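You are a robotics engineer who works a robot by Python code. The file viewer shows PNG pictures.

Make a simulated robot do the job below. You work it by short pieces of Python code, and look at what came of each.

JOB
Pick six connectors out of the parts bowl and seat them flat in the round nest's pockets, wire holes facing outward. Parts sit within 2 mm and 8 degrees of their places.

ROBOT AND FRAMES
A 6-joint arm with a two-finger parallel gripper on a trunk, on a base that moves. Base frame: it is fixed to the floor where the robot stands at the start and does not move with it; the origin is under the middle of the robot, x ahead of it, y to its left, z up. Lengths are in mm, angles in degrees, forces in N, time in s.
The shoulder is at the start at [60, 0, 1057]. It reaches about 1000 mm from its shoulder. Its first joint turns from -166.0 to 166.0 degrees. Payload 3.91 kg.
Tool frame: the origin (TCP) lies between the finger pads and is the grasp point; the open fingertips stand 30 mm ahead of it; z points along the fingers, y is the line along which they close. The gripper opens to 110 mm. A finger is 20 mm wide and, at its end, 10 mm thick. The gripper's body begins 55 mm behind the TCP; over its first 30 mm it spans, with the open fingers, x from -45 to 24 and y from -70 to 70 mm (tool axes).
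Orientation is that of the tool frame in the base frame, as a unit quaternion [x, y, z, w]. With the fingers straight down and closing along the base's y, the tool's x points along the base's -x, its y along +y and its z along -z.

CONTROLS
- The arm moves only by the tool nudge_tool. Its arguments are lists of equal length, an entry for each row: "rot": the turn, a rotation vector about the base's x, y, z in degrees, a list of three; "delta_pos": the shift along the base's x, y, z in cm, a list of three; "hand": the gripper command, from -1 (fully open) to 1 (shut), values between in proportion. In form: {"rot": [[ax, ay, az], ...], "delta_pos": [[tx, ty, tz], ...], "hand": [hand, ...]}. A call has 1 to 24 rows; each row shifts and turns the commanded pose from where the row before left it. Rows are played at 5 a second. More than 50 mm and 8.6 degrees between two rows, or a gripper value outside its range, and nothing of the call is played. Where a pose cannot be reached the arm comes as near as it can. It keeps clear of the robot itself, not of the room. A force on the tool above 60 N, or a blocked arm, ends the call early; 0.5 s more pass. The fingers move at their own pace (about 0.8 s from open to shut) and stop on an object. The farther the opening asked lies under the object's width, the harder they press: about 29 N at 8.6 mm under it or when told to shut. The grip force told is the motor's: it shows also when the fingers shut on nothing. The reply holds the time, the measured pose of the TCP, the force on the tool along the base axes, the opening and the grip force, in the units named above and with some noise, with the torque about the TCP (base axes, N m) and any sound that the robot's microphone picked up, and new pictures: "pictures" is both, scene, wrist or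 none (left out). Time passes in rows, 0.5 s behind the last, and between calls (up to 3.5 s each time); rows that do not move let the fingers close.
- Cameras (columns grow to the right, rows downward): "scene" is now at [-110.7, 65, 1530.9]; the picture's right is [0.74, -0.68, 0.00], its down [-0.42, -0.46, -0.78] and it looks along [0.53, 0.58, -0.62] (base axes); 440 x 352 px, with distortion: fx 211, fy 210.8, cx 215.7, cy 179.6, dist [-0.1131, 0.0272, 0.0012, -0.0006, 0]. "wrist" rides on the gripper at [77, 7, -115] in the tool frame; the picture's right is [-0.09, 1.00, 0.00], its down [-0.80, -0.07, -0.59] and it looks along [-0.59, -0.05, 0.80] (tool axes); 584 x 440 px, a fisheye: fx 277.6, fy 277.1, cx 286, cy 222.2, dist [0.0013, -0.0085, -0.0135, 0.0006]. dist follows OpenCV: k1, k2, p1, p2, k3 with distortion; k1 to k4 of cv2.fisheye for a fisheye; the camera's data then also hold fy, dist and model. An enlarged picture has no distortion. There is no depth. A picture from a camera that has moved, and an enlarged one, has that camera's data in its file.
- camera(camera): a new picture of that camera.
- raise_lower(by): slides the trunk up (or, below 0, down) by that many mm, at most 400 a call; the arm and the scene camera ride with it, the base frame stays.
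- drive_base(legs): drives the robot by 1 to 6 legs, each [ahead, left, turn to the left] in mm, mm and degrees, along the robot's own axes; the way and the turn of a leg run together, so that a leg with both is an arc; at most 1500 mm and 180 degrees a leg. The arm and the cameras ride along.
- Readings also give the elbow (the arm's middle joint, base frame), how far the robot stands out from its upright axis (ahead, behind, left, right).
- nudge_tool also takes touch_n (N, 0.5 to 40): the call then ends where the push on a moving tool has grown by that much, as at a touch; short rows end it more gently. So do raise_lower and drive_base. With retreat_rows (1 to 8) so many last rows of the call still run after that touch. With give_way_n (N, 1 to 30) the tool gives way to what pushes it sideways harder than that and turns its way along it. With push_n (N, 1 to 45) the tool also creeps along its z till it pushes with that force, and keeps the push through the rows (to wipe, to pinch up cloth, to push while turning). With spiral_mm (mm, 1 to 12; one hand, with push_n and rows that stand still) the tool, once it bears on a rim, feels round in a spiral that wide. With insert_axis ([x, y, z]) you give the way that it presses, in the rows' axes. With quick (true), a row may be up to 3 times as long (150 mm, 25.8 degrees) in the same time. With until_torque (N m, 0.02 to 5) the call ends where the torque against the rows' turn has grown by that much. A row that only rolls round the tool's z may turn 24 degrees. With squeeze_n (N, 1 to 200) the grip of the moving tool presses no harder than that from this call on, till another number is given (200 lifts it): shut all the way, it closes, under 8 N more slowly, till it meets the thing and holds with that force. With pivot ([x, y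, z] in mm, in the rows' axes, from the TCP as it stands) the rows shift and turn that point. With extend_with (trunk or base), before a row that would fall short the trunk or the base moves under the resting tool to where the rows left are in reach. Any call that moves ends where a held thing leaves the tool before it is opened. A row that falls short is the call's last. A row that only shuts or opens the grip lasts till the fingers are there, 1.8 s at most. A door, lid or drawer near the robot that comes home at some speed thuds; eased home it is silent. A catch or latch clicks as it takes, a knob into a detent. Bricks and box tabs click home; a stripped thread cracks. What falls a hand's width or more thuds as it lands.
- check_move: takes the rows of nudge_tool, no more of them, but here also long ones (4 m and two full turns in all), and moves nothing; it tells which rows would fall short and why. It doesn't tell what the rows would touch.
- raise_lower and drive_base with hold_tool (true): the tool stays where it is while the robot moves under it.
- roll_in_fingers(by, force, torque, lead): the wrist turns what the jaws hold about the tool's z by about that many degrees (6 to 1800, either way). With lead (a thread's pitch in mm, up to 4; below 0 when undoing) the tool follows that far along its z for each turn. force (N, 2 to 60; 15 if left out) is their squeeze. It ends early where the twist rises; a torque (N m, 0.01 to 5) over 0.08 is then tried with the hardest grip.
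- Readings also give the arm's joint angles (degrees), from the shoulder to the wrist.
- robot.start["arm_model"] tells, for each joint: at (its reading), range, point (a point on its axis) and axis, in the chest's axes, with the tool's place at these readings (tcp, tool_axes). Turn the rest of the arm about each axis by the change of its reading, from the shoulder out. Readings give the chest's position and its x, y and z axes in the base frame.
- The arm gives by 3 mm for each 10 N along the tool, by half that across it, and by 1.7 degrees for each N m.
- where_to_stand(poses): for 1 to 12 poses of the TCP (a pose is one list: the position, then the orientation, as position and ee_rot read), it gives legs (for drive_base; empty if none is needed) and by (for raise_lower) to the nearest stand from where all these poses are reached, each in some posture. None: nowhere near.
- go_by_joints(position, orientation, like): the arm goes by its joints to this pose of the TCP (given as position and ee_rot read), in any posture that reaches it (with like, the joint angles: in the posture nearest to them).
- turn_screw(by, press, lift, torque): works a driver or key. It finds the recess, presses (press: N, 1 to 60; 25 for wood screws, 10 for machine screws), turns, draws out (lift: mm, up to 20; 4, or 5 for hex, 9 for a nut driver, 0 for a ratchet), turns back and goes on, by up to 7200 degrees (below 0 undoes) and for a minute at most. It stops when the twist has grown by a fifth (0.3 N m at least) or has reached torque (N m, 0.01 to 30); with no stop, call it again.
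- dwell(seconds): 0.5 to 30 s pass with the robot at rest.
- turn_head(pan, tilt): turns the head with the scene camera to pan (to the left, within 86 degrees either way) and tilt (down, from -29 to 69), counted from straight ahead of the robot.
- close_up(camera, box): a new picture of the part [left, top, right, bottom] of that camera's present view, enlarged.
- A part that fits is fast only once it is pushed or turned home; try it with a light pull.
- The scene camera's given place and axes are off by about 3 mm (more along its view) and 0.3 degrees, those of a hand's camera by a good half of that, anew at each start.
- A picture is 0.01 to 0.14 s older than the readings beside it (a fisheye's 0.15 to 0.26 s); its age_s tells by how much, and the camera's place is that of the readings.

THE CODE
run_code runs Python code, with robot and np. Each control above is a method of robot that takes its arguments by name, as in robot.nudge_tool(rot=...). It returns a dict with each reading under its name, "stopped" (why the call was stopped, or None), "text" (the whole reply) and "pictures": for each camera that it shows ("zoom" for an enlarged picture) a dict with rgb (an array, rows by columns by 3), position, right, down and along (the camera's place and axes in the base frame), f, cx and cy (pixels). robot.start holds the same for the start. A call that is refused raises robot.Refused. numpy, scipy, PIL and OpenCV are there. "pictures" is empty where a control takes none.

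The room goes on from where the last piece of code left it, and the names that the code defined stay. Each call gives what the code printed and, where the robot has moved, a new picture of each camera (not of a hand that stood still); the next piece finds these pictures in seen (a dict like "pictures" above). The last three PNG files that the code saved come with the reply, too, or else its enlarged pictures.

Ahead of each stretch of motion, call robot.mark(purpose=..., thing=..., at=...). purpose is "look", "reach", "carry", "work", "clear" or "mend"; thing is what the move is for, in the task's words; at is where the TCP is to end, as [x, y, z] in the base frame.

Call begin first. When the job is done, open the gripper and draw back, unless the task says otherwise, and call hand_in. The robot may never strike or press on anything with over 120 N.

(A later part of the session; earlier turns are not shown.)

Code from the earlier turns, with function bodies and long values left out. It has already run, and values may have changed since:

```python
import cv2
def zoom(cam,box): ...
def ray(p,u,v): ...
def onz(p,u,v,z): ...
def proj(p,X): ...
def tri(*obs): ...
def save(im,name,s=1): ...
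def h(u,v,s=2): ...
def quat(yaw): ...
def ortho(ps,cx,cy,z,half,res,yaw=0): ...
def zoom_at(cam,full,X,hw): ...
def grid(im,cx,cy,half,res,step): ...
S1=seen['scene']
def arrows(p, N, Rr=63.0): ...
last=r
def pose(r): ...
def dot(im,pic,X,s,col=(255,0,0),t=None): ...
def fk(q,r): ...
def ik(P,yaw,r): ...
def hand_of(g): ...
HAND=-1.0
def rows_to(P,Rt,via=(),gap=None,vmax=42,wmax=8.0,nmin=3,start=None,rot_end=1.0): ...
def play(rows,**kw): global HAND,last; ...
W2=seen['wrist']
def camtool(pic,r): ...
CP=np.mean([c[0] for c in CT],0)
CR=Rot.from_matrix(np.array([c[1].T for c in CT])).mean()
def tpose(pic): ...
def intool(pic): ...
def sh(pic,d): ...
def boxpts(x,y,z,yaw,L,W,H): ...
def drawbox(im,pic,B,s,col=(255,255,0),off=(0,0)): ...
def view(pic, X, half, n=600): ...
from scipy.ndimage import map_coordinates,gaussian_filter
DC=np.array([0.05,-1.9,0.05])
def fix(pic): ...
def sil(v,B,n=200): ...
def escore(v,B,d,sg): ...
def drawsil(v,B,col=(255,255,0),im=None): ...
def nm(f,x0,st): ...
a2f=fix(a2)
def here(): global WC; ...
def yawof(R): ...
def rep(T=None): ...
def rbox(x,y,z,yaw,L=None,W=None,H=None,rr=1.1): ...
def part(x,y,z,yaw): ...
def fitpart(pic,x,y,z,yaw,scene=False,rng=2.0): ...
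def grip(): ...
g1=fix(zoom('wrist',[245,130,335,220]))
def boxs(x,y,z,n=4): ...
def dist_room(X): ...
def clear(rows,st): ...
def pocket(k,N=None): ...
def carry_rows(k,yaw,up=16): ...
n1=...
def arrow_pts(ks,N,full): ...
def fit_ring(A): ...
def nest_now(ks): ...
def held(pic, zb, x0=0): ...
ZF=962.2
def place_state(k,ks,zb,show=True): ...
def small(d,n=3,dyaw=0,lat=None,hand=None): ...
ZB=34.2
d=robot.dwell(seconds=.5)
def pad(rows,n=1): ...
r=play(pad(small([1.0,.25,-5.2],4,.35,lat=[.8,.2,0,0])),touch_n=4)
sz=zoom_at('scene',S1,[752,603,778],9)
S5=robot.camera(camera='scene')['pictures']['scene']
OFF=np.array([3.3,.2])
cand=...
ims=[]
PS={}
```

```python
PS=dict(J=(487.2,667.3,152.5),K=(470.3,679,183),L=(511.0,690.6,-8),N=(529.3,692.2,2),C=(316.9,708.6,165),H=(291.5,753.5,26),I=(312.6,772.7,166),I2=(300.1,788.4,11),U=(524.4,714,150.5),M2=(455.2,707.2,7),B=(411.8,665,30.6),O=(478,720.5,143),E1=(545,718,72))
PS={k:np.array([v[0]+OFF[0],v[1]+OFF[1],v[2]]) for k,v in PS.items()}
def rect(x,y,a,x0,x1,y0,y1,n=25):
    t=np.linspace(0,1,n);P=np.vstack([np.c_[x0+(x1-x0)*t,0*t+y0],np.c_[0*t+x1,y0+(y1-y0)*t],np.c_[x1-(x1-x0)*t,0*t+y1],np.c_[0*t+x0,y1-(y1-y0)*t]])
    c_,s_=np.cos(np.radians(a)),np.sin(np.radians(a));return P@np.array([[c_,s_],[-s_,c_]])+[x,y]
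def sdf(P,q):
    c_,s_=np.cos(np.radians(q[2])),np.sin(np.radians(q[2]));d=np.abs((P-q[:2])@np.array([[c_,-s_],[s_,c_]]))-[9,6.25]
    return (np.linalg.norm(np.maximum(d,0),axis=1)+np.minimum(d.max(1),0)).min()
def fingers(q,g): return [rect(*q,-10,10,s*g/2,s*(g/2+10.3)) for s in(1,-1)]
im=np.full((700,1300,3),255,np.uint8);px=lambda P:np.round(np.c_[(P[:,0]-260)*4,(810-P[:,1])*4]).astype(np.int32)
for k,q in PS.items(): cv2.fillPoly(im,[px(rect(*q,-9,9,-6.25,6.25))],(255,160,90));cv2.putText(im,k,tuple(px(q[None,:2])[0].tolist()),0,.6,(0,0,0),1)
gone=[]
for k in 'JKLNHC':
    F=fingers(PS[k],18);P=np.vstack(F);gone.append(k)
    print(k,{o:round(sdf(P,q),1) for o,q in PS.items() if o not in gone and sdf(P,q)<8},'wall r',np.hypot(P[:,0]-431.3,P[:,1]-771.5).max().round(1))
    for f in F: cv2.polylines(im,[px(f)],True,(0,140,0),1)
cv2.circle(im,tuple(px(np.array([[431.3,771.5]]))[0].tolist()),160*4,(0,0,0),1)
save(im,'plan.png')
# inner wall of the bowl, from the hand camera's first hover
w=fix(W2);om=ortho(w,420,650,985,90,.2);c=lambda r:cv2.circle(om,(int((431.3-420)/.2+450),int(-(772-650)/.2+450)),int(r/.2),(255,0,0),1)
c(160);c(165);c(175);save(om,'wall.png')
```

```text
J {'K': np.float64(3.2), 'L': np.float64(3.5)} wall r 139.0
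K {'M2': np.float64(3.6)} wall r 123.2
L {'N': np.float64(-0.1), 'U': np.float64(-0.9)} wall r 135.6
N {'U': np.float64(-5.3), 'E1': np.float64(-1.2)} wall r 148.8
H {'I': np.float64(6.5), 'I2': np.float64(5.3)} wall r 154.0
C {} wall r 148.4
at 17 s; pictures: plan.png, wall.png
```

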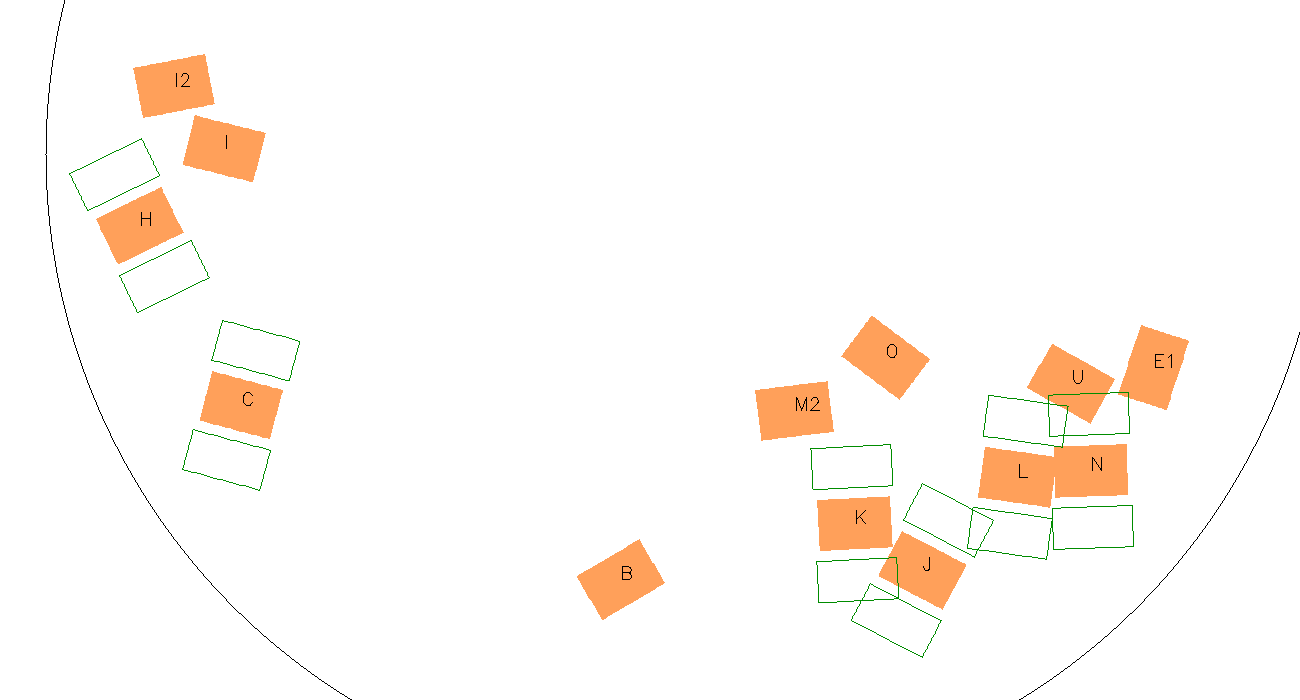

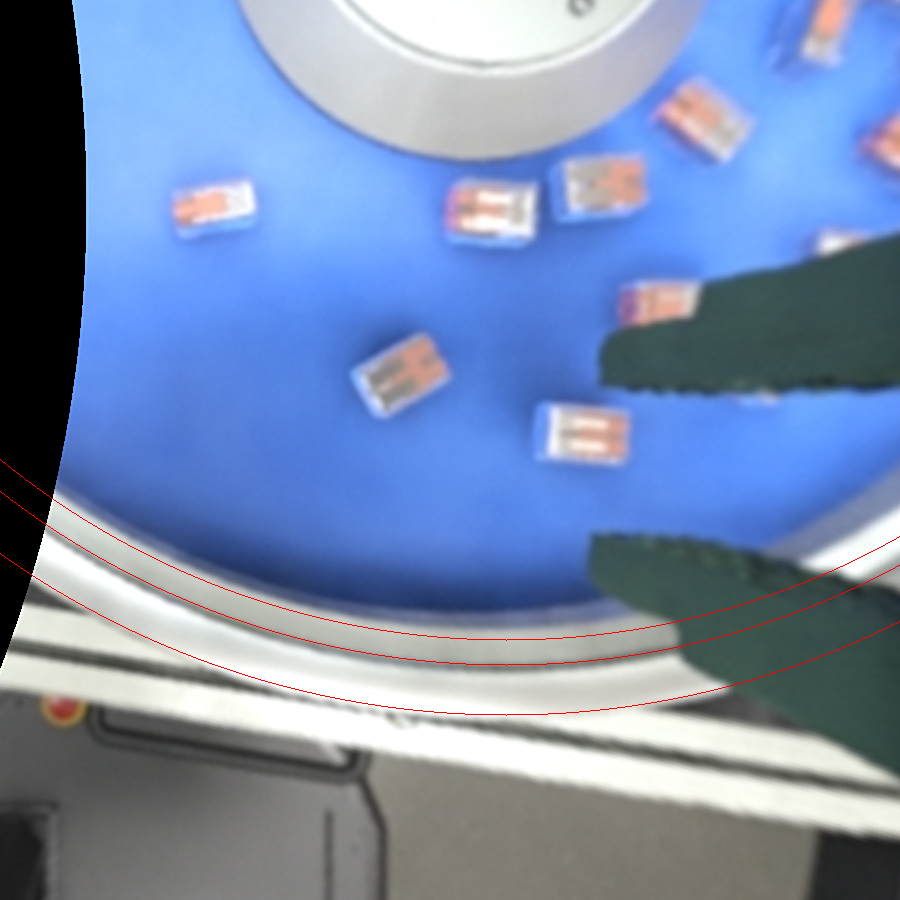

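```python
def release(name,gap=18):
    robot.mark(purpose='clear',thing=name,at=list(last['position']))
    return play(dict(rot=[[0,0,0]],delta_pos=[[0,0,0]],hand=[hand_of(gap)]))
def seated(k,ks):
    N=nest_now(ks);c=pocket(k,N);pic=fix(zoom_at('wrist',WC,c+[0,0,4],42));v=view(pic,c+[0,0,4],16)
    save(np.hstack([v['rgb'],drawsil(v,part(*c,N[3]+60*k))]),'seat.png')
release('first connector');seated(0,[1,2,4,5])
def reach_rows(q,yaw,dx=0,z=1010,gap=18):
    st=here();p=st[0];T=np.array([q[0],q[1],z])+quat(yaw).apply([dx,0,0])
    rows,Q=rows_to(T,quat(yaw),via=[[p[0],p[1],930],[p[0],p[1],1085],[T[0]+10,T[1],1080],[T[0],T[1],1050]],start=st,vmax=48,gap=gap,rot_end=.9)
    # no turn till the fingers are clear of the part just set down
    n=len(rows['rot']);tot=np.sum(rows['rot'],0);w=np.ones(n);w[:2]=0;w[2]=.5;w[-2]=.5;w[-1]=.1;w/=w.sum();rows['rot']=(w[:,None]*tot).tolist()
    rows=pad(rows);print(n,'rows',np.abs(rows['rot']).max().round(1),Q[1:4]-p,clear(rows,st),robot.check_move(**rows)['text']);return rows,T
rows,T=reach_rows(PS['J'],152.5)
```

```text
t 17.4 pos [750.  599.3 818.5] yaw 170.48 z [   0.66    7.97 -999.97] F [1.1, 0.3, 0.1] gap 17.9 grip 0.0 stopped None []
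{1: np.float64(84.4), 2: np.float64(83.9), 4: np.float64(85.1), 5: np.float64(84.8)}
nest [709.58 606.48 784.13] yaw -9.52 res 0.06 [1, 2, 4, 5]
16 rows 1.5 [[-0.    0.    4.76]
 [-0.01  0.   19.03]
 [-0.1   0.03 42.82]] {'fingers': 16, 'part': 26, 'body': 67, 'cam': 72, 'forearm': 86} every row is in reach
at 17 s; pictures: scene, wrist, seat.png
```

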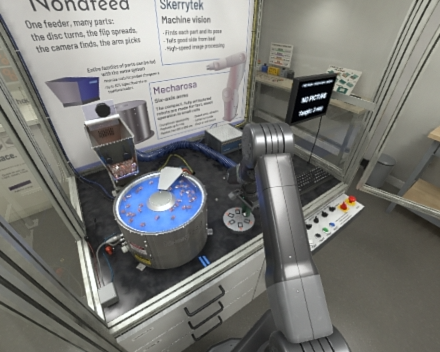

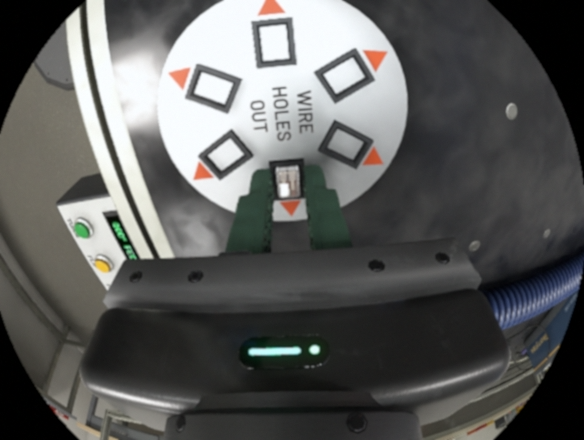

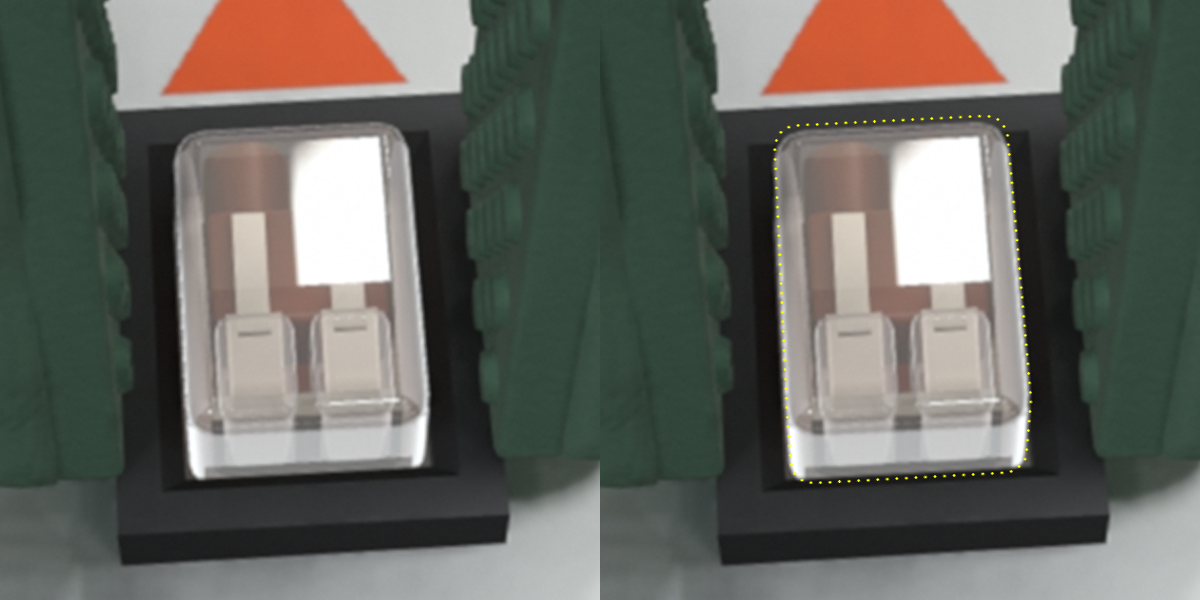

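```python
robot.mark(purpose='reach',thing='second connector',at=[T[0],T[1],996.3])
play(rows);rep(T)
def look_part(n):
    here();q0=PS[n];pic=fix(zoom_at('wrist',WC,[q0[0],q0[1],966],45));q,im=fitpart(pic,q0[0],q0[1],ZF,q0[2],rng=2.5);p,R=tpose(WC)
    print(n,q,'tcp',p,'yaw %.2f'%yawof(R));save(np.hstack([im,view(pic,[q[0],q[1],966],28)['rgb']]),'look.png');return q,p,R
q,p,R=look_part('J')
```

```text
t 21.9 pos [ 493.1  667.9 1009.3] yaw 152.93 z [   1.01   -4.36 -999.99] F [0.0, -0.1, 0.7] gap 17.8 grip 0.0 stopped None []
cam-derived [ 491.26  665.79 1008.58] yaw 152.90 z [-0.39 -3.94] ('err', array([ 0.76, -1.71, -1.42]))
J [490.41 667.5  150.46] tcp [ 491.26  665.79 1008.58] yaw 152.90
at 22 s; pictures: scene, wrist, look.png
```

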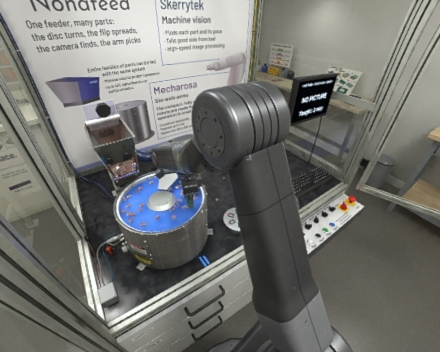

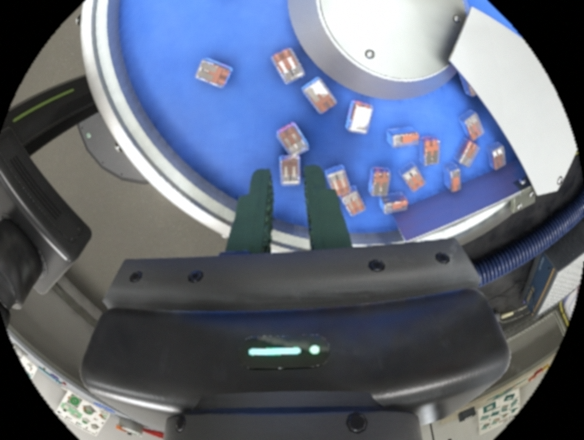

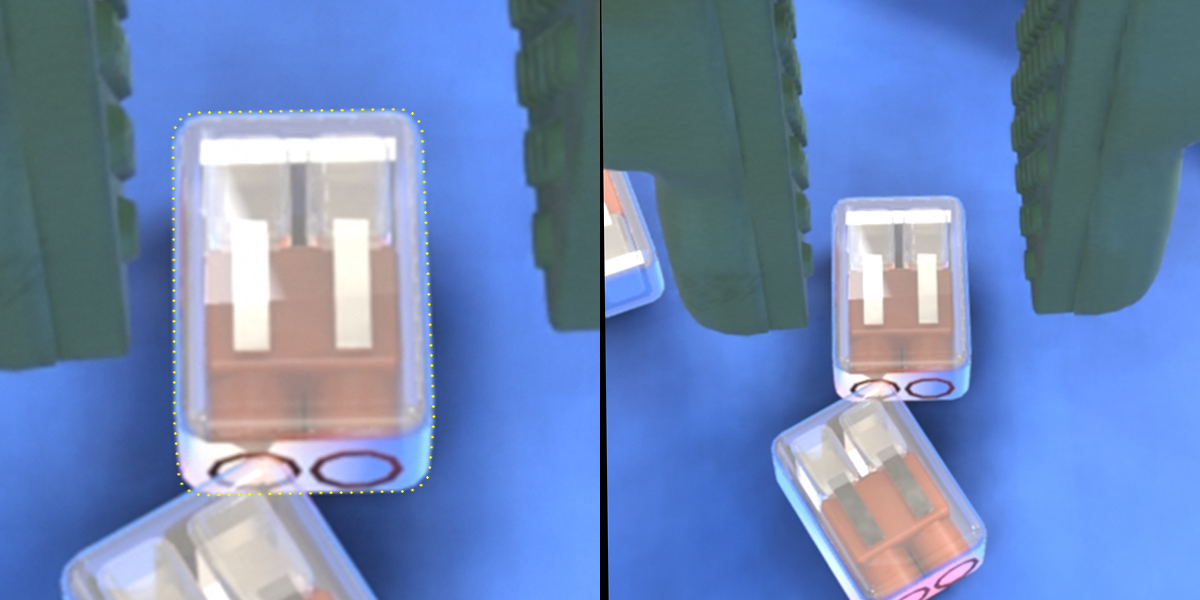

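```python
def zest(): return (tpose(WC)[0][2]+last['position'][2])/2
def update(names):
    ims=[]
    for n in names:
        q0=PS[n];pic=fix(zoom_at('wrist',WC,[q0[0],q0[1],966],32));qq,im=fitpart(pic,q0[0],q0[1],ZF,q0[2],rng=2);print(n,qq,qq-q0);ims.append(im)
    save(np.hstack(ims),'nb.png',.6)
update(['K','L','U','N'])
def pick(q,yaw,dx=0):
    global ZB,XP
    p,R=tpose(WC);T=np.array([q[0],q[1],ZF+34.2])+quat(yaw).apply([dx,0,0])
    tip=p+R.apply([0,0,32]);d=np.array([T[0]-tip[0],T[1]-tip[1],T[2]-zest()])
    d[:2]+=quat(yaw).apply([-.48*(zest()-p[2]),0,0])[:2]
    rows=pad(small(d,4,(yaw-yawof(R)+180)%360-180,lat=[.6,.4,0,0]));print('d',d)
    r=play(rows,touch_n=5)
    if r['stopped']: return
    here();z1=zest();grip();here();ZB=(z1+zest())/2-ZF
    pic=fix(zoom('wrist',[245,130,335,220]));XP,im=held(pic,ZB,-dx);print('ZB',ZB,'xp',XP);save(im,'g.png',1.5);return pic
g2=pick(q,q[2],-0.5)
```

```text
K [474.19 679.44 180.48] [ 0.59  0.24 -2.52]
L [513.19 690.15  -9.53] [-1.11 -0.65 -1.53]
U [527.93 714.04 150.66] [ 0.23 -0.16  0.16]
N [532.19 691.91   0.67] [-0.41 -0.49 -1.33]
d [ -0.25   1.5  -12.54]
t 23.1 pos [491.2 668.9 997.5] yaw 150.23 z [   2.32   -6.82 -999.97] F [0.1, 0.7, 0.2] gap 17.8 grip 0.0 stopped None []
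t 24.2 pos [493.3 669.  997.3] yaw 150.20 z [  -6.83   -2.32 -999.97] F [-1.2, 0.5, -0.5] gap 11.9 grip 10.7 stopped None []
ZB 35.18951210085493 xp 0.25000000000000155
at 24 s; pictures: scene, wrist, nb.png, g.png
```

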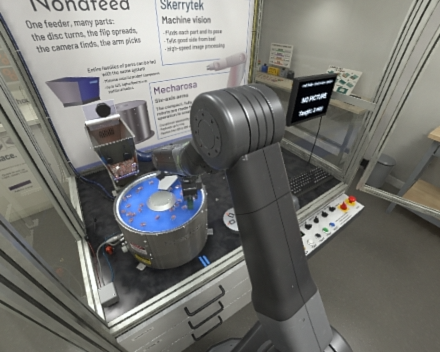

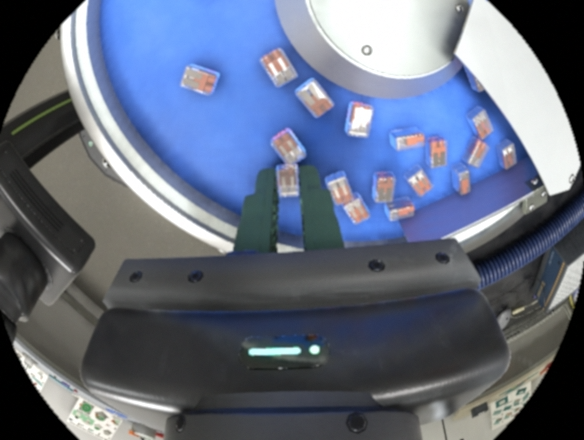

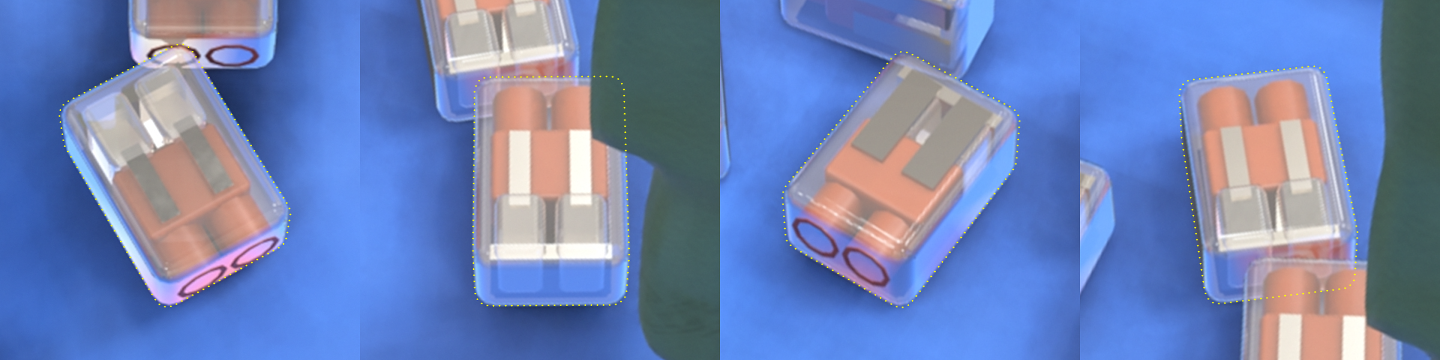

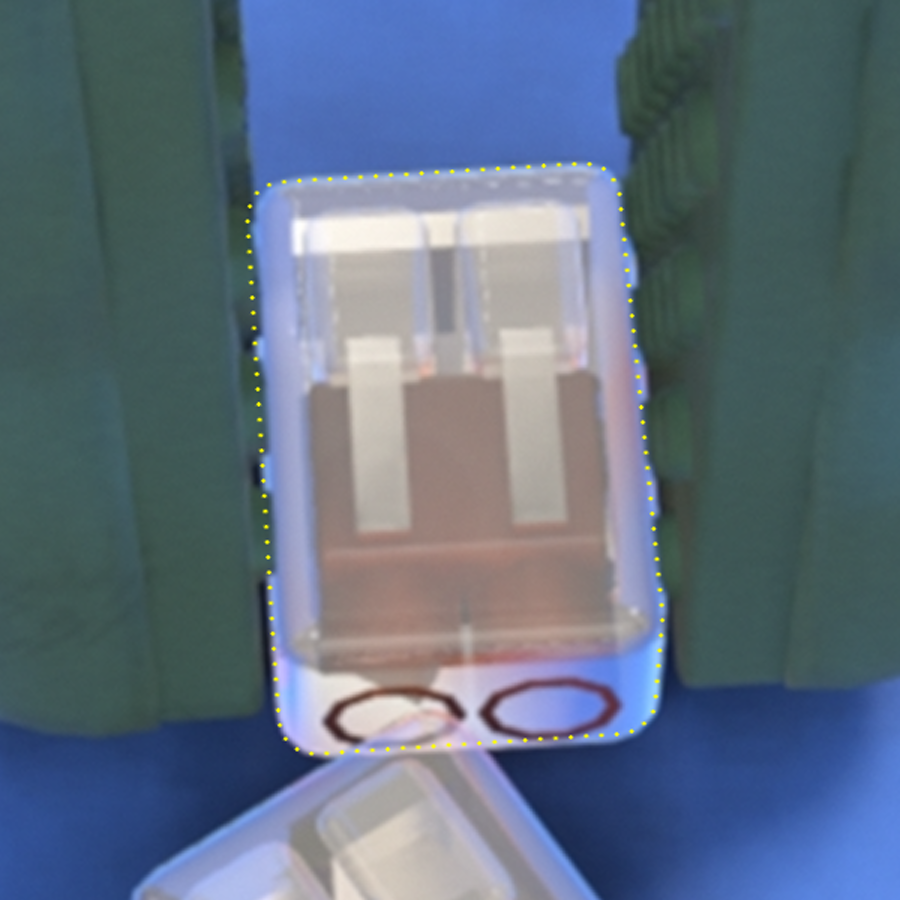

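```python
PS['K']=np.array([474.2,679.4,180.5]);PS['L']=np.array([513.2,690.15,-9.5]);PS['U']=np.array([527.9,714,150.7]);PS['N']=np.array([532.2,691.9,.7])
NEST=np.array([710.4,606.5,784.3,-9.42])
def carry_rows(k,yaw,up=9):
    p,R=here();p=(p+np.array(last['position']))/2;st=(p,R);T=pocket(k)+[0,0,ZB+up]-quat(yaw).apply([XP,0,0])
    rows,Q=rows_to(T,quat(yaw),via=[[p[0],p[1],1040],[p[0]+10,p[1],1078],[T[0],T[1],1085],[T[0],T[1],930]],start=st,vmax=46,rot_end=.9)
    n=len(rows['rot']);tot=np.sum(rows['rot'],0);w=np.ones(n);w[:2]=0;w[2]=.5;w[-2]=.5;w[-1]=.1;w/=w.sum();rows['rot']=(w[:,None]*tot).tolist()
    rows=pad(rows);c=clear(rows,st);t=robot.check_move(**rows)['text'];print(n,'rows',c,t)
    return rows,T,c,t
def carry(k,yaw,name,ks,minc=8):
    rows,T,c,t=carry_rows(k,yaw)
    assert min(c.values())>=minc and t=='every row is in reach'
    robot.mark(purpose='carry',thing=name+' to a nest pocket',at=(T-[0,0,9]).tolist())
    play(rows);return place_state(k,ks,ZB)
_held=held
def place_state(k,ks,zb,show=True):
    N=nest_now(ks);p,R=tpose(WC);pic=fix(zoom('wrist',[245,130,335,220]));xp,im=_held(pic,zb,XP)
    B=p+R.apply([xp,0,zb]);c=pocket(k,N);e=B-c
    dy=(yawof(R)-(N[3]+60*k)+90)%180-90
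    print('tcp',p,'xp %.2f'%xp,'part-pocket',e,'in tool',R.inv().apply([e[0],e[1],0])[:2],'dyaw %.2f'%dy,'tilt',R.apply([0,0,1000])[:2])
    if show: save(np.hstack([im,view(pic,c+[0,0,4],20)['rgb']]),'held.png')
    return N,p,R,e,dy
N,p,R,e,dy=carry(2,110.6,'second connector',[0,1,3,4])
```

```text
15 rows {'fingers': 16, 'part': 25, 'body': 47, 'cam': 29, 'forearm': 23} every row is in reach
t 28.4 pos [694.4 643.3 828.2] yaw 110.78 z [  -2.27   -3.29 -999.99] F [-0.3, -0.2, -0.3] gap 11.9 grip 10.8 stopped None []
{0: np.float64(25.2), 1: np.float64(83.4), 3: np.float64(82.5), 4: np.float64(4.0)}
nest [710.24 606.34 783.06] yaw -9.43 res 0.0 [1, 3]
tcp [694.47 643.36 826.97] xp 0.55 part-pocket [-1.87 -0.05  8.72] in tool [ 0.61 -1.77] dyaw 0.05 tilt [ 1.16 -4.07]
at 28 s; pictures: scene, wrist, held.png
```

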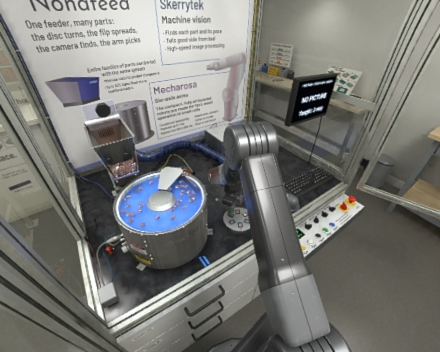

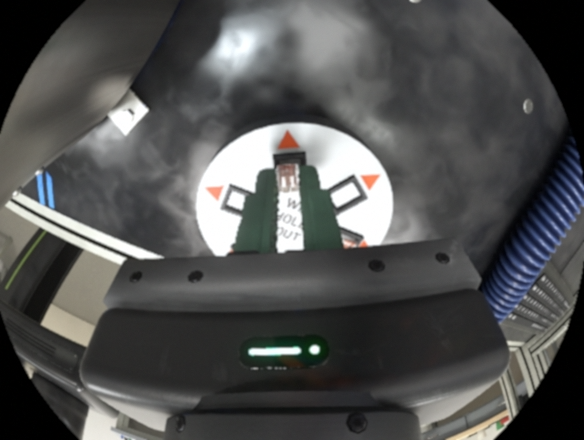

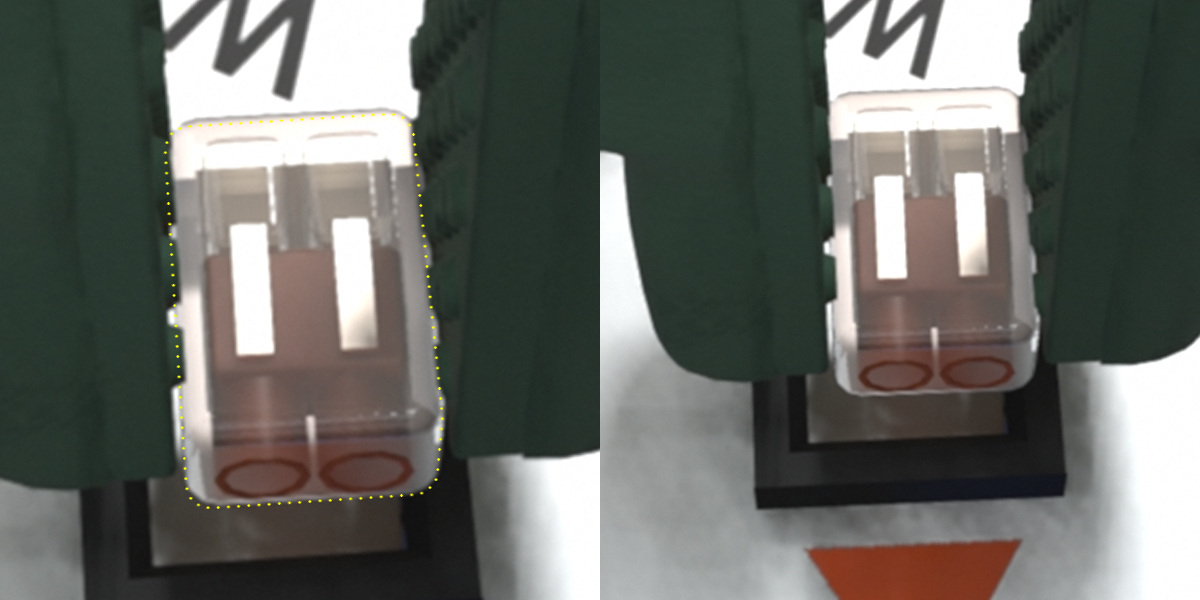

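```python
N,p,R,e,dy=place_state(2,[1,2,3],ZB,False)
def insert(e,dy,extra=.5,gain=1.0):
    d=np.array([-gain*e[0],-gain*e[1],-e[2]-extra]);w=np.array([.15,.25,.25,.2,.15]);l=np.array([.65,.35,0,0,0])
    rows=dict(rot=[[0,0,float(-dy*b*gain)] for b in l],delta_pos=[[d[0]*b/10,d[1]*b/10,d[2]*a/10] for a,b in zip(w,l)],hand=[HAND]*5)
    return play(pad(rows),touch_n=4)
e=e+R.apply([-.15,0,0])
insert(e,dy,gain=.9)
N,p,R,e,dy=place_state(2,[1,2,3],ZB)
```

```text
{1: np.float64(83.3), 2: np.float64(82.8), 3: np.float64(82.5)}
nest [710.22 606.33 783.06] yaw -9.41 res 0.05 [1, 2, 3]
tcp [694.47 643.36 826.97] xp 0.10 part-pocket [-1.69 -0.46  8.72] in tool [ 0.16 -1.74] dyaw 0.03 tilt [ 1.16 -4.07]
t 29.9 pos [696.9 645.1 821.4] yaw 110.78 z [  -2.27   -3.29 -999.99] F [0.0, 0.4, -0.6] gap 11.9 grip 10.8 stopped stopped in row 5: the force on the tool changed by as much as was asked; the commanded pose now lies on the row's line, as far along as the tool got []
{1: np.float64(83.9), 2: np.float64(83.4), 3: np.float64(83.3)}
nest [711.65 605.63 783.76] yaw -9.43 res 0.03 [1, 2, 3]
tcp [697.1  643.77 820.77] xp -0.90 part-pocket [-0.17 -0.26  1.82] in tool [-0.18 -0.25] dyaw 0.02 tilt [ 0.02 -3.06]
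at 30 s; pictures: scene, wrist, held.png
```

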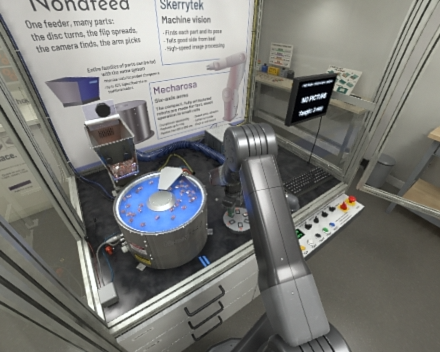

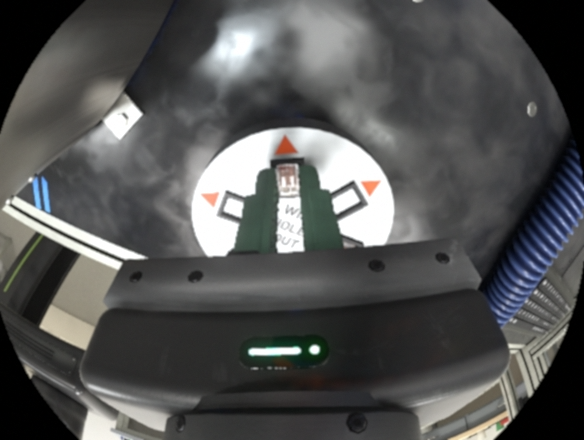

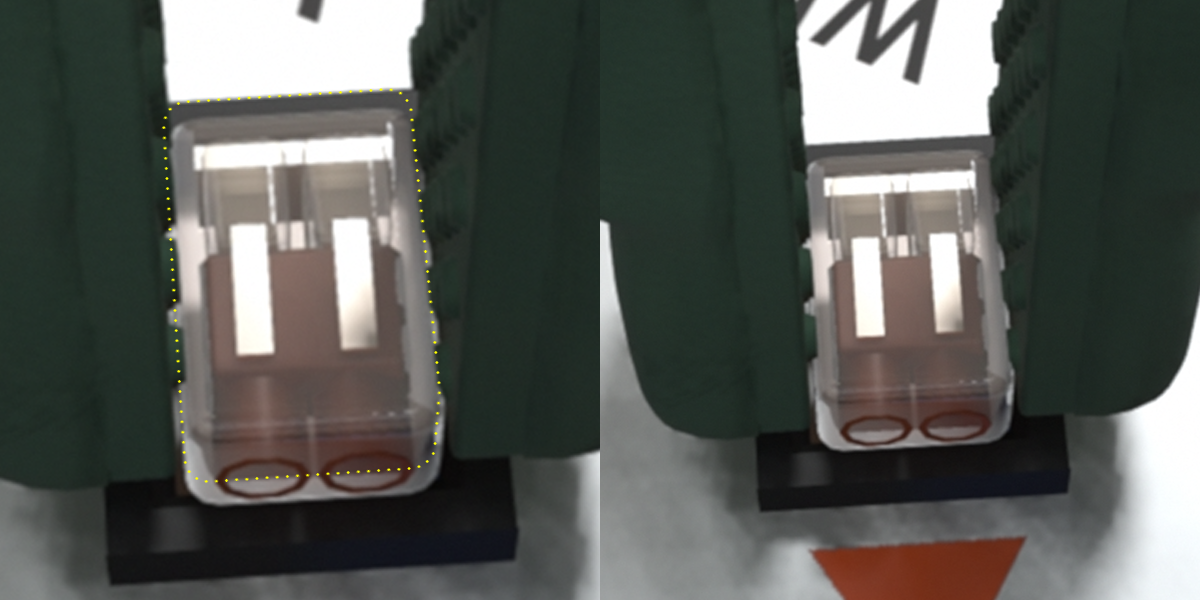

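```python
XP=.35
def place_state(k,ks,zb,show=True):
    N=nest_now(ks);p,R=tpose(WC);pic=fix(zoom('wrist',[245,130,335,220]))
    B=p+R.apply([XP,0,zb]);c=pocket(k,N);e=B-c
    dy=(yawof(R)-(N[3]+60*k)+90)%180-90
    print('tcp',p,'xp %.2f'%XP,'part-pocket',e,'in tool',R.inv().apply([e[0],e[1],0])[:2],'dyaw %.2f'%dy,'tilt',R.apply([0,0,1000])[:2])
    if show:
        v=view(pic,B+[0,0,4],15);save(np.hstack([drawsil(v,part(*B,yawof(R))),view(pic,c+[0,0,4],20)['rgb']]),'held.png')
    return N,p,R,e,dy
N,p,R,e,dy=place_state(2,[1,2,3],ZB,False)
play(pad(small([-.9*e[0],-.9*e[1],-e[2]-.5],3,0,lat=[.8,.2,0])),touch_n=5)
N,p,R,e,dy=place_state(2,[1,2,3],ZB)
```

```text
{1: np.float64(83.9), 2: np.float64(83.5), 3: np.float64(83.4)}
nest [711.65 605.62 783.76] yaw -9.43 res 0.03 [1, 2, 3]
tcp [697.1  643.77 820.77] xp 0.35 part-pocket [-0.61  0.92  1.82] in tool [ 1.07 -0.25] dyaw 0.02 tilt [ 0.02 -3.06]
t 31.4 pos [697.5 642.8 819.5] yaw 110.78 z [  -0.63   -4.43 -999.99] F [0.5, -1.0, 0.5] gap 11.9 grip 10.9 stopped stopped in row 4: the force on the tool changed by as much as was asked; the commanded pose now lies on the row's line, as far along as the tool got []
{1: np.float64(84.3), 2: np.float64(83.7), 3: np.float64(83.6)}
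nest [710.22 605.74 784.03] yaw -9.42 res 0.04 [1, 2, 3]
tcp [696.68 642.49 819.49] xp 0.35 part-pocket [ 0.45 -0.57  0.27] in tool [-0.69  0.22] dyaw 0.05 tilt [ 1.18 -5.66]
at 31 s; pictures: scene, wrist, held.png
```

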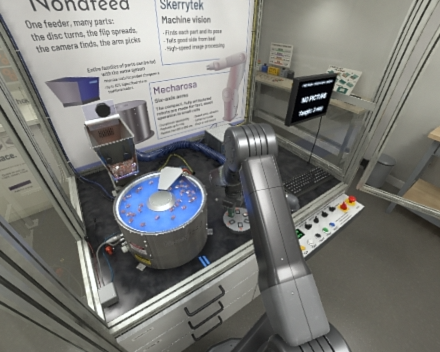

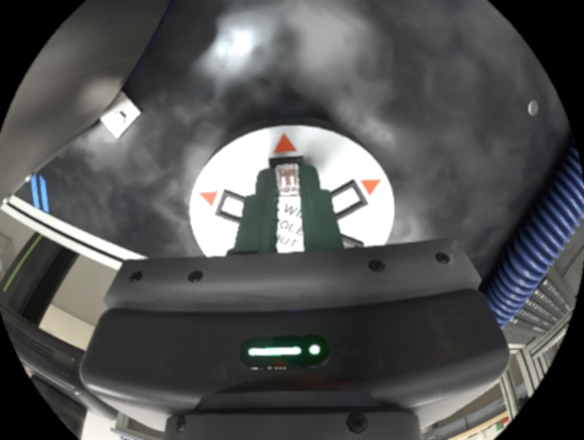

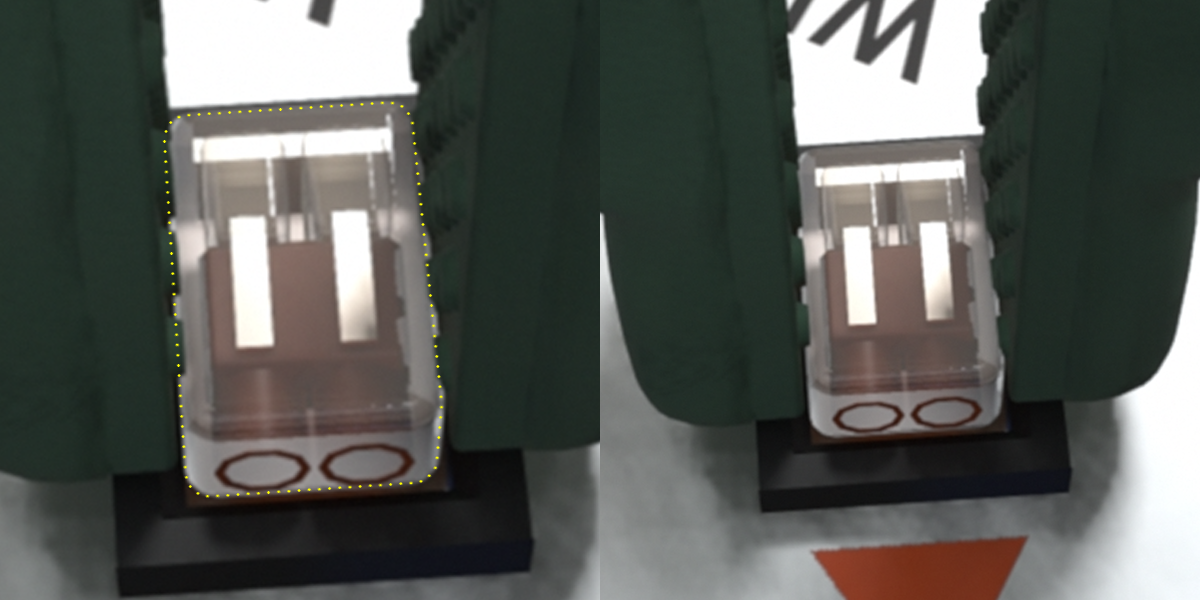

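```python
release('second connector',17);seated(2,[1,2,3])
PS.pop('J')
for dx in(2,3,4,5):
  for g in(16,17,18):
    q=PS['L'].copy();q[:2]+=quat(170.5).apply([dx,0,0])[:2];P=np.vstack(fingers(q,g));print(dx,g,{o:round(sdf(P,v),1) for o,v in PS.items() if o!='L' and sdf(P,v)<8})
```

```text
t 32.1 pos [697.2 643.1 819.6] yaw 110.78 z [  -1.76   -6.07 -999.98] F [-0.7, -0.5, 0.2] gap 16.7 grip 0.0 stopped None []
{1: np.float64(84.0), 2: np.float64(83.5), 3: np.float64(83.3)}
nest [710.18 605.81 783.78] yaw -9.41 res 0.03 [1, 2, 3]
2 16 {'N': np.float64(0.5), 'U': np.float64(1.8)}
2 17 {'N': np.float64(0.5), 'U': np.float64(1.3)}
2 18 {'N': np.float64(0.5), 'U': np.float64(0.9)}
3 16 {'N': np.float64(1.5), 'U': np.float64(2.2)}
3 17 {'N': np.float64(1.5), 'U': np.float64(1.7)}
3 18 {'N': np.float64(1.5), 'U': np.float64(1.2)}
4 16 {'N': np.float64(2.5), 'U': np.float64(2.5)}
4 17 {'N': np.float64(2.5), 'U': np.float64(2.0)}
4 18 {'N': np.float64(2.5), 'U': np.float64(1.6)}
5 16 {'N': np.float64(3.5), 'U': np.float64(2.8)}
5 17 {'N': np.float64(3.5), 'U': np.float64(2.4)}
5 18 {'N': np.float64(3.5), 'U': np.float64(1.9)}
at 32 s; pictures: scene, wrist, seat.png
```

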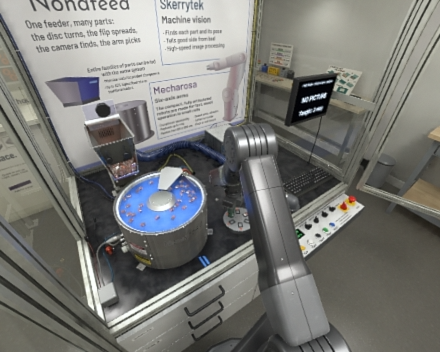

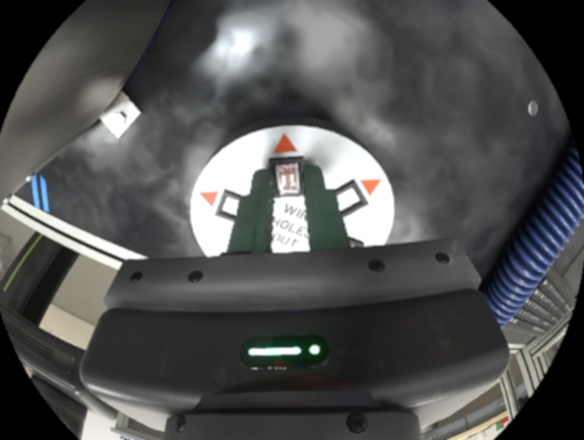

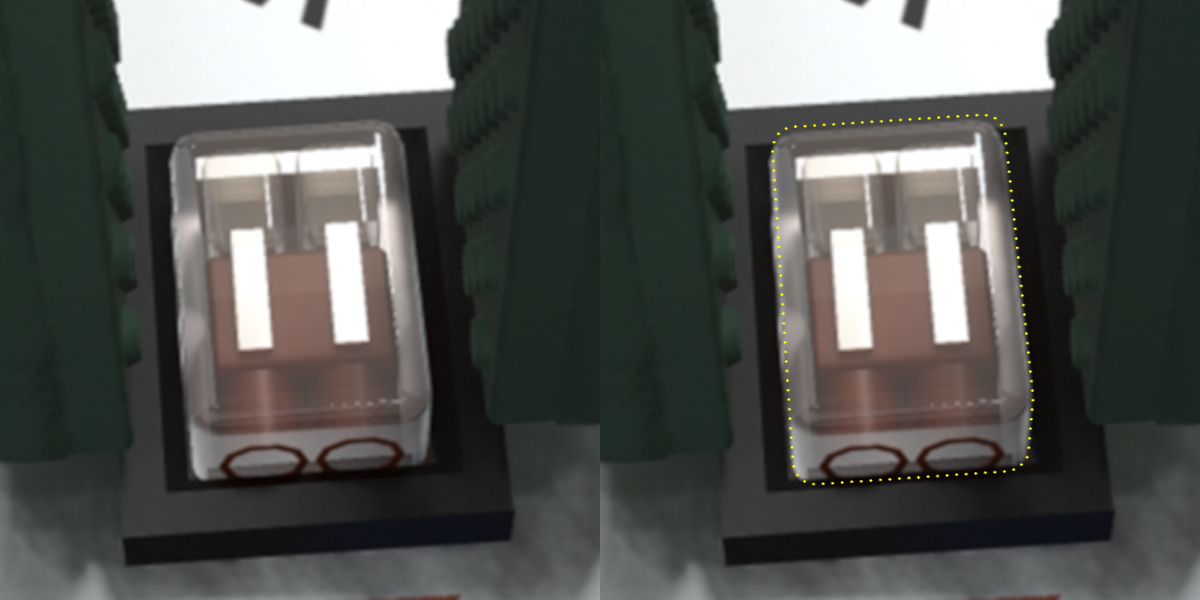

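```python
def toolpic(pic):
    M=quat(0);q=dict(pic);Mc=M.as_matrix()@CR.as_matrix();q.update(position=M.apply(CP+DC),right=Mc[:,0],down=Mc[:,1],along=Mc[:,2]);return q
def strips(pic,x,y,z,yaw):
    o=ortho(pic,x,y,z+6.6,11,.02,yaw);n=o.shape[0];g=-(np.arange(n)-(n-1)/2)*.02
    pr=gaussian_filter(o[:,int(n/2-1/.02):int(n/2+3/.02),1:].astype(float).mean((1,2)),1.5);d=np.abs(np.gradient(pr));E=[]
    for c in(3.5,1.75,-1.75,-3.5):
        m=np.abs(g-c)<.55;i=np.argmax(d*m);s=slice(i-9,i+10);w=np.maximum(d[s]-.3*d[i],0);E.append((g[s]*w).sum()/w.sum())
    return (E[0]+E[1]-E[2]-E[3])/2,np.array(E),o
N=nest_now([1,2,3]);c=pocket(2,N);ims=[]
for i in range(3):
    s,E,o=strips(fix(zoom('wrist',[245+i*1.3,130,335+i*1.3,220])),*c,N[3]+120);print('seated %.4f'%s,E)
ims.append(o)
s,E,o=strips(toolpic(g2),.35,0,-35.2,0);print('g2 %.4f'%s,E);ims.append(o)
for pc in(g1,n1):
    s,E,o=strips(toolpic(pc),-.35,0,-34.2,180);print('g1 %.4f'%s,E);ims.append(o)
s,E,o=strips(a2f,455.1,653,962.2,-4.5);print('a2 %.4f'%s,E)
save(np.hstack(ims),'str.png',.35)
```

```text
{1: np.float64(84.1), 2: np.float64(83.6), 3: np.float64(83.4)}
nest [710.18 605.81 783.78] yaw -9.41 res 0.03 [1, 2, 3]
seated 5.0206 [ 3.33  1.53 -1.69 -3.48]
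seated 5.0149 [ 3.34  1.56 -1.68 -3.44]
seated 5.0137 [ 3.34  1.56 -1.69 -3.44]
g2 5.0923 [ 3.56  1.81 -1.53 -3.28]
g1 5.0558 [ 3.3   1.55 -1.75 -3.51]
g1 4.9872 [ 3.28  1.43 -1.75 -3.51]
a2 5.0435 [ 3.3   1.55 -1.75 -3.5 ]
at 32 s; pictures: str.png
```

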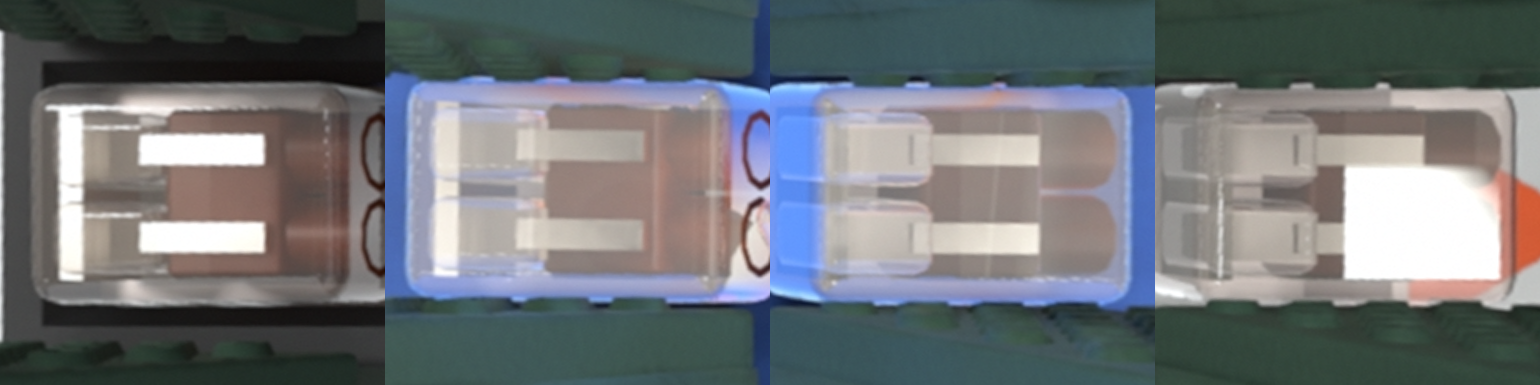

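```python
def strip_scale(x,y,z,yaw):
    S=[];Y=[]
    for i,hw in enumerate((22,25,28,31,35)):
        s,E,o=strips(fix(zoom_at('wrist',WC,[x,y,z+6],hw)),x,y,z,yaw);S.append(s);Y.append(E)
    return np.median(S),np.std(S),np.mean(Y,0)
SREF,sd,E=strip_scale(*c,N[3]+120);print('ref',SREF,sd,E)
def ranged(x,y,z,yaw):
    s,sd,E=strip_scale(x,y,z,yaw);o=fix(WC)['position'];X=np.array([x,y,z+6.6]);X=o+(X-o)*SREF/s
    print('strips %.4f +- %.4f'%(s,sd),E,'-> z %.2f'%(X[2]-6.6));return X[2]-6.6
ZF=963.6
for k in PS: PS[k][:2]+=[-.6,.3]
rows,T=reach_rows(PS['L'],170.5,dx=4,z=1009,gap=17)
assert min(clear(rows,here()).values())>=8
robot.mark(purpose='reach',thing='third connector',at=[T[0],T[1],997.8])
play(rows);rep(T)
q,p,R=look_part('L');zf=ranged(q[0],q[1],ZF,q[2]);update(['U','K'])
```

```text
ref 5.015474724788454 0.0009148709324164031 [ 3.32  1.54 -1.7  -3.47]
14 rows 5.9 [[-0.    0.    5.46]
 [-0.01  0.   21.86]
 [-0.11  0.03 49.18]] {'fingers': 23, 'part': 34, 'body': 47, 'cam': 31, 'forearm': 21} every row is in reach
t 35.8 pos [ 510.8  692.7 1007.7] yaw 170.36 z [  -2.5    -5.81 -999.98] F [-0.1, 0.5, 0.3] gap 16.7 grip 0.1 stopped None []
cam-derived [ 510.39  692.35 1008.25] yaw 170.41 z [-2.38 -4.5 ] ('err', array([ 1.74,  1.24, -0.75]))
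L [513.39 691.44  -9.34] tcp [ 510.39  692.35 1008.25] yaw 170.41
strips 4.9664 +- 0.0007 [ 3.28  1.55 -1.68 -3.42] -> z 962.09
U [527.94 715.01 150.85] [0.64 0.71 0.15]
K [474.63 680.73 180.57] [1.03 1.03 0.07]
at 36 s; pictures: scene, wrist, look.png, nb.png
```

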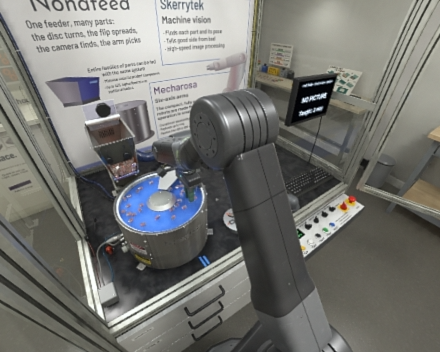

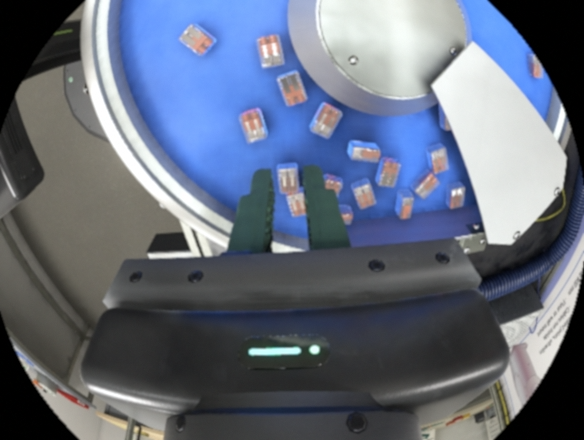

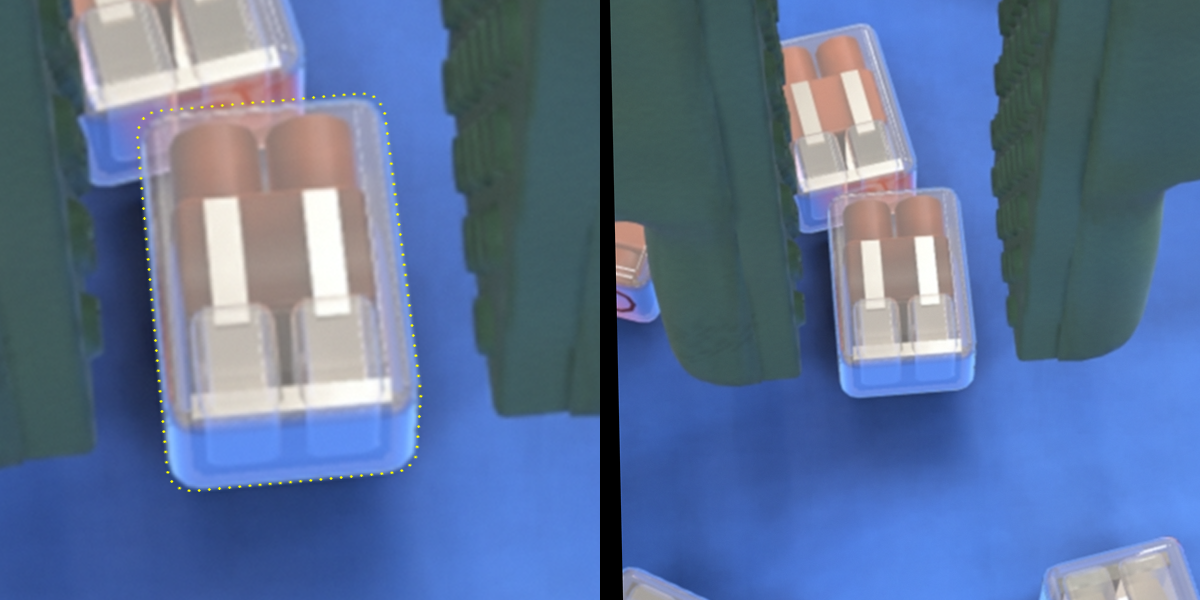

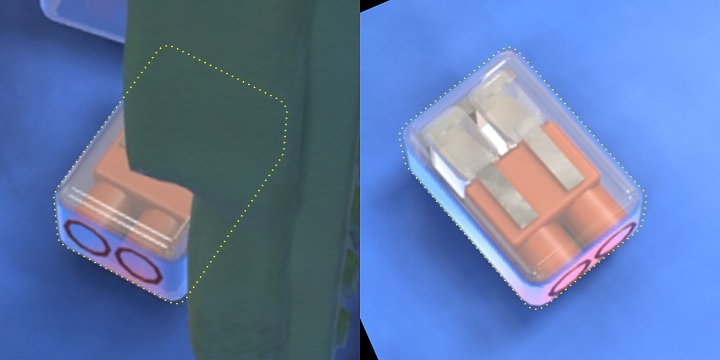

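```python
def at_z(q,z0,z1):
    o=fix(WC)['position'];X=np.array([q[0],q[1],z0+4.2]);X=o+(X-o)*(z1+4.2-o[2])/(X[2]-o[2]);return np.array([X[0],X[1],q[2]])
def inhand(x0,flip,zb=34.):
    pic=fix(zoom('wrist',[245,130,335,220]))
    for _ in range(2):
        xp,im=_held(pic,zb,x0);s,E,o=strips(toolpic(pic),xp,0,-zb,180*flip);D=114.9+zb-6.6;z2=zb+D*(SREF/s-1);print('zb %.2f xp %.2f strips %.4f'%(zb,xp,s),E,'-> %.2f'%z2);zb=z2
    save(im,'g.png',1.5);return zb,xp,pic
def pick(q,zf,yaw,dx=0,dy=0):
    global ZB,XP
    p,R=tpose(WC);T=np.array([q[0],q[1],zf+34.1])+quat(yaw).apply([dx,dy,0])
    tip=p+R.apply([0,0,32]);d=np.array([T[0]-tip[0],T[1]-tip[1],T[2]-p[2]])
    rows=pad(small(d,4,(yaw-yawof(R)+180)%360-180,lat=[.6,.4,0,0]));print('d',d)
    r=play(rows,touch_n=5)
    if r['stopped']: return
    here();z1=zest();grip();here();print('z readings',z1,zest())
    ZB,XP,pic=inhand(-dx,abs((yaw-q[2]+180)%360-180)>90);return pic
q=at_z(q,ZF,962.5)
g3=pick(q,962.5,q[2]+180,4)
```

```text
d [ -0.33  -0.25 -11.65]
t 37.0 pos [510.1 691.9 997.5] yaw 170.82 z [  -2.31   -3.83 -999.99] F [0.1, 0.1, -0.1] gap 16.7 grip 0.2 stopped None []
t 38.0 pos [510.3 691.4 998. ] yaw 170.82 z [   -1.99     0.16 -1000.  ] F [-1.0, -0.5, -0.5] gap 11.9 grip 12.0 stopped None []
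z readings 996.9172168398355 997.3842593150171
zb 34.00 xp -2.90 strips 5.0045 [ 3.3   1.55 -1.68 -3.49] -> 34.31
zb 34.31 xp -3.05 strips 5.0158 [ 3.29  1.54 -1.69 -3.51] -> 34.30
at 38 s; pictures: scene, wrist, g.png
```

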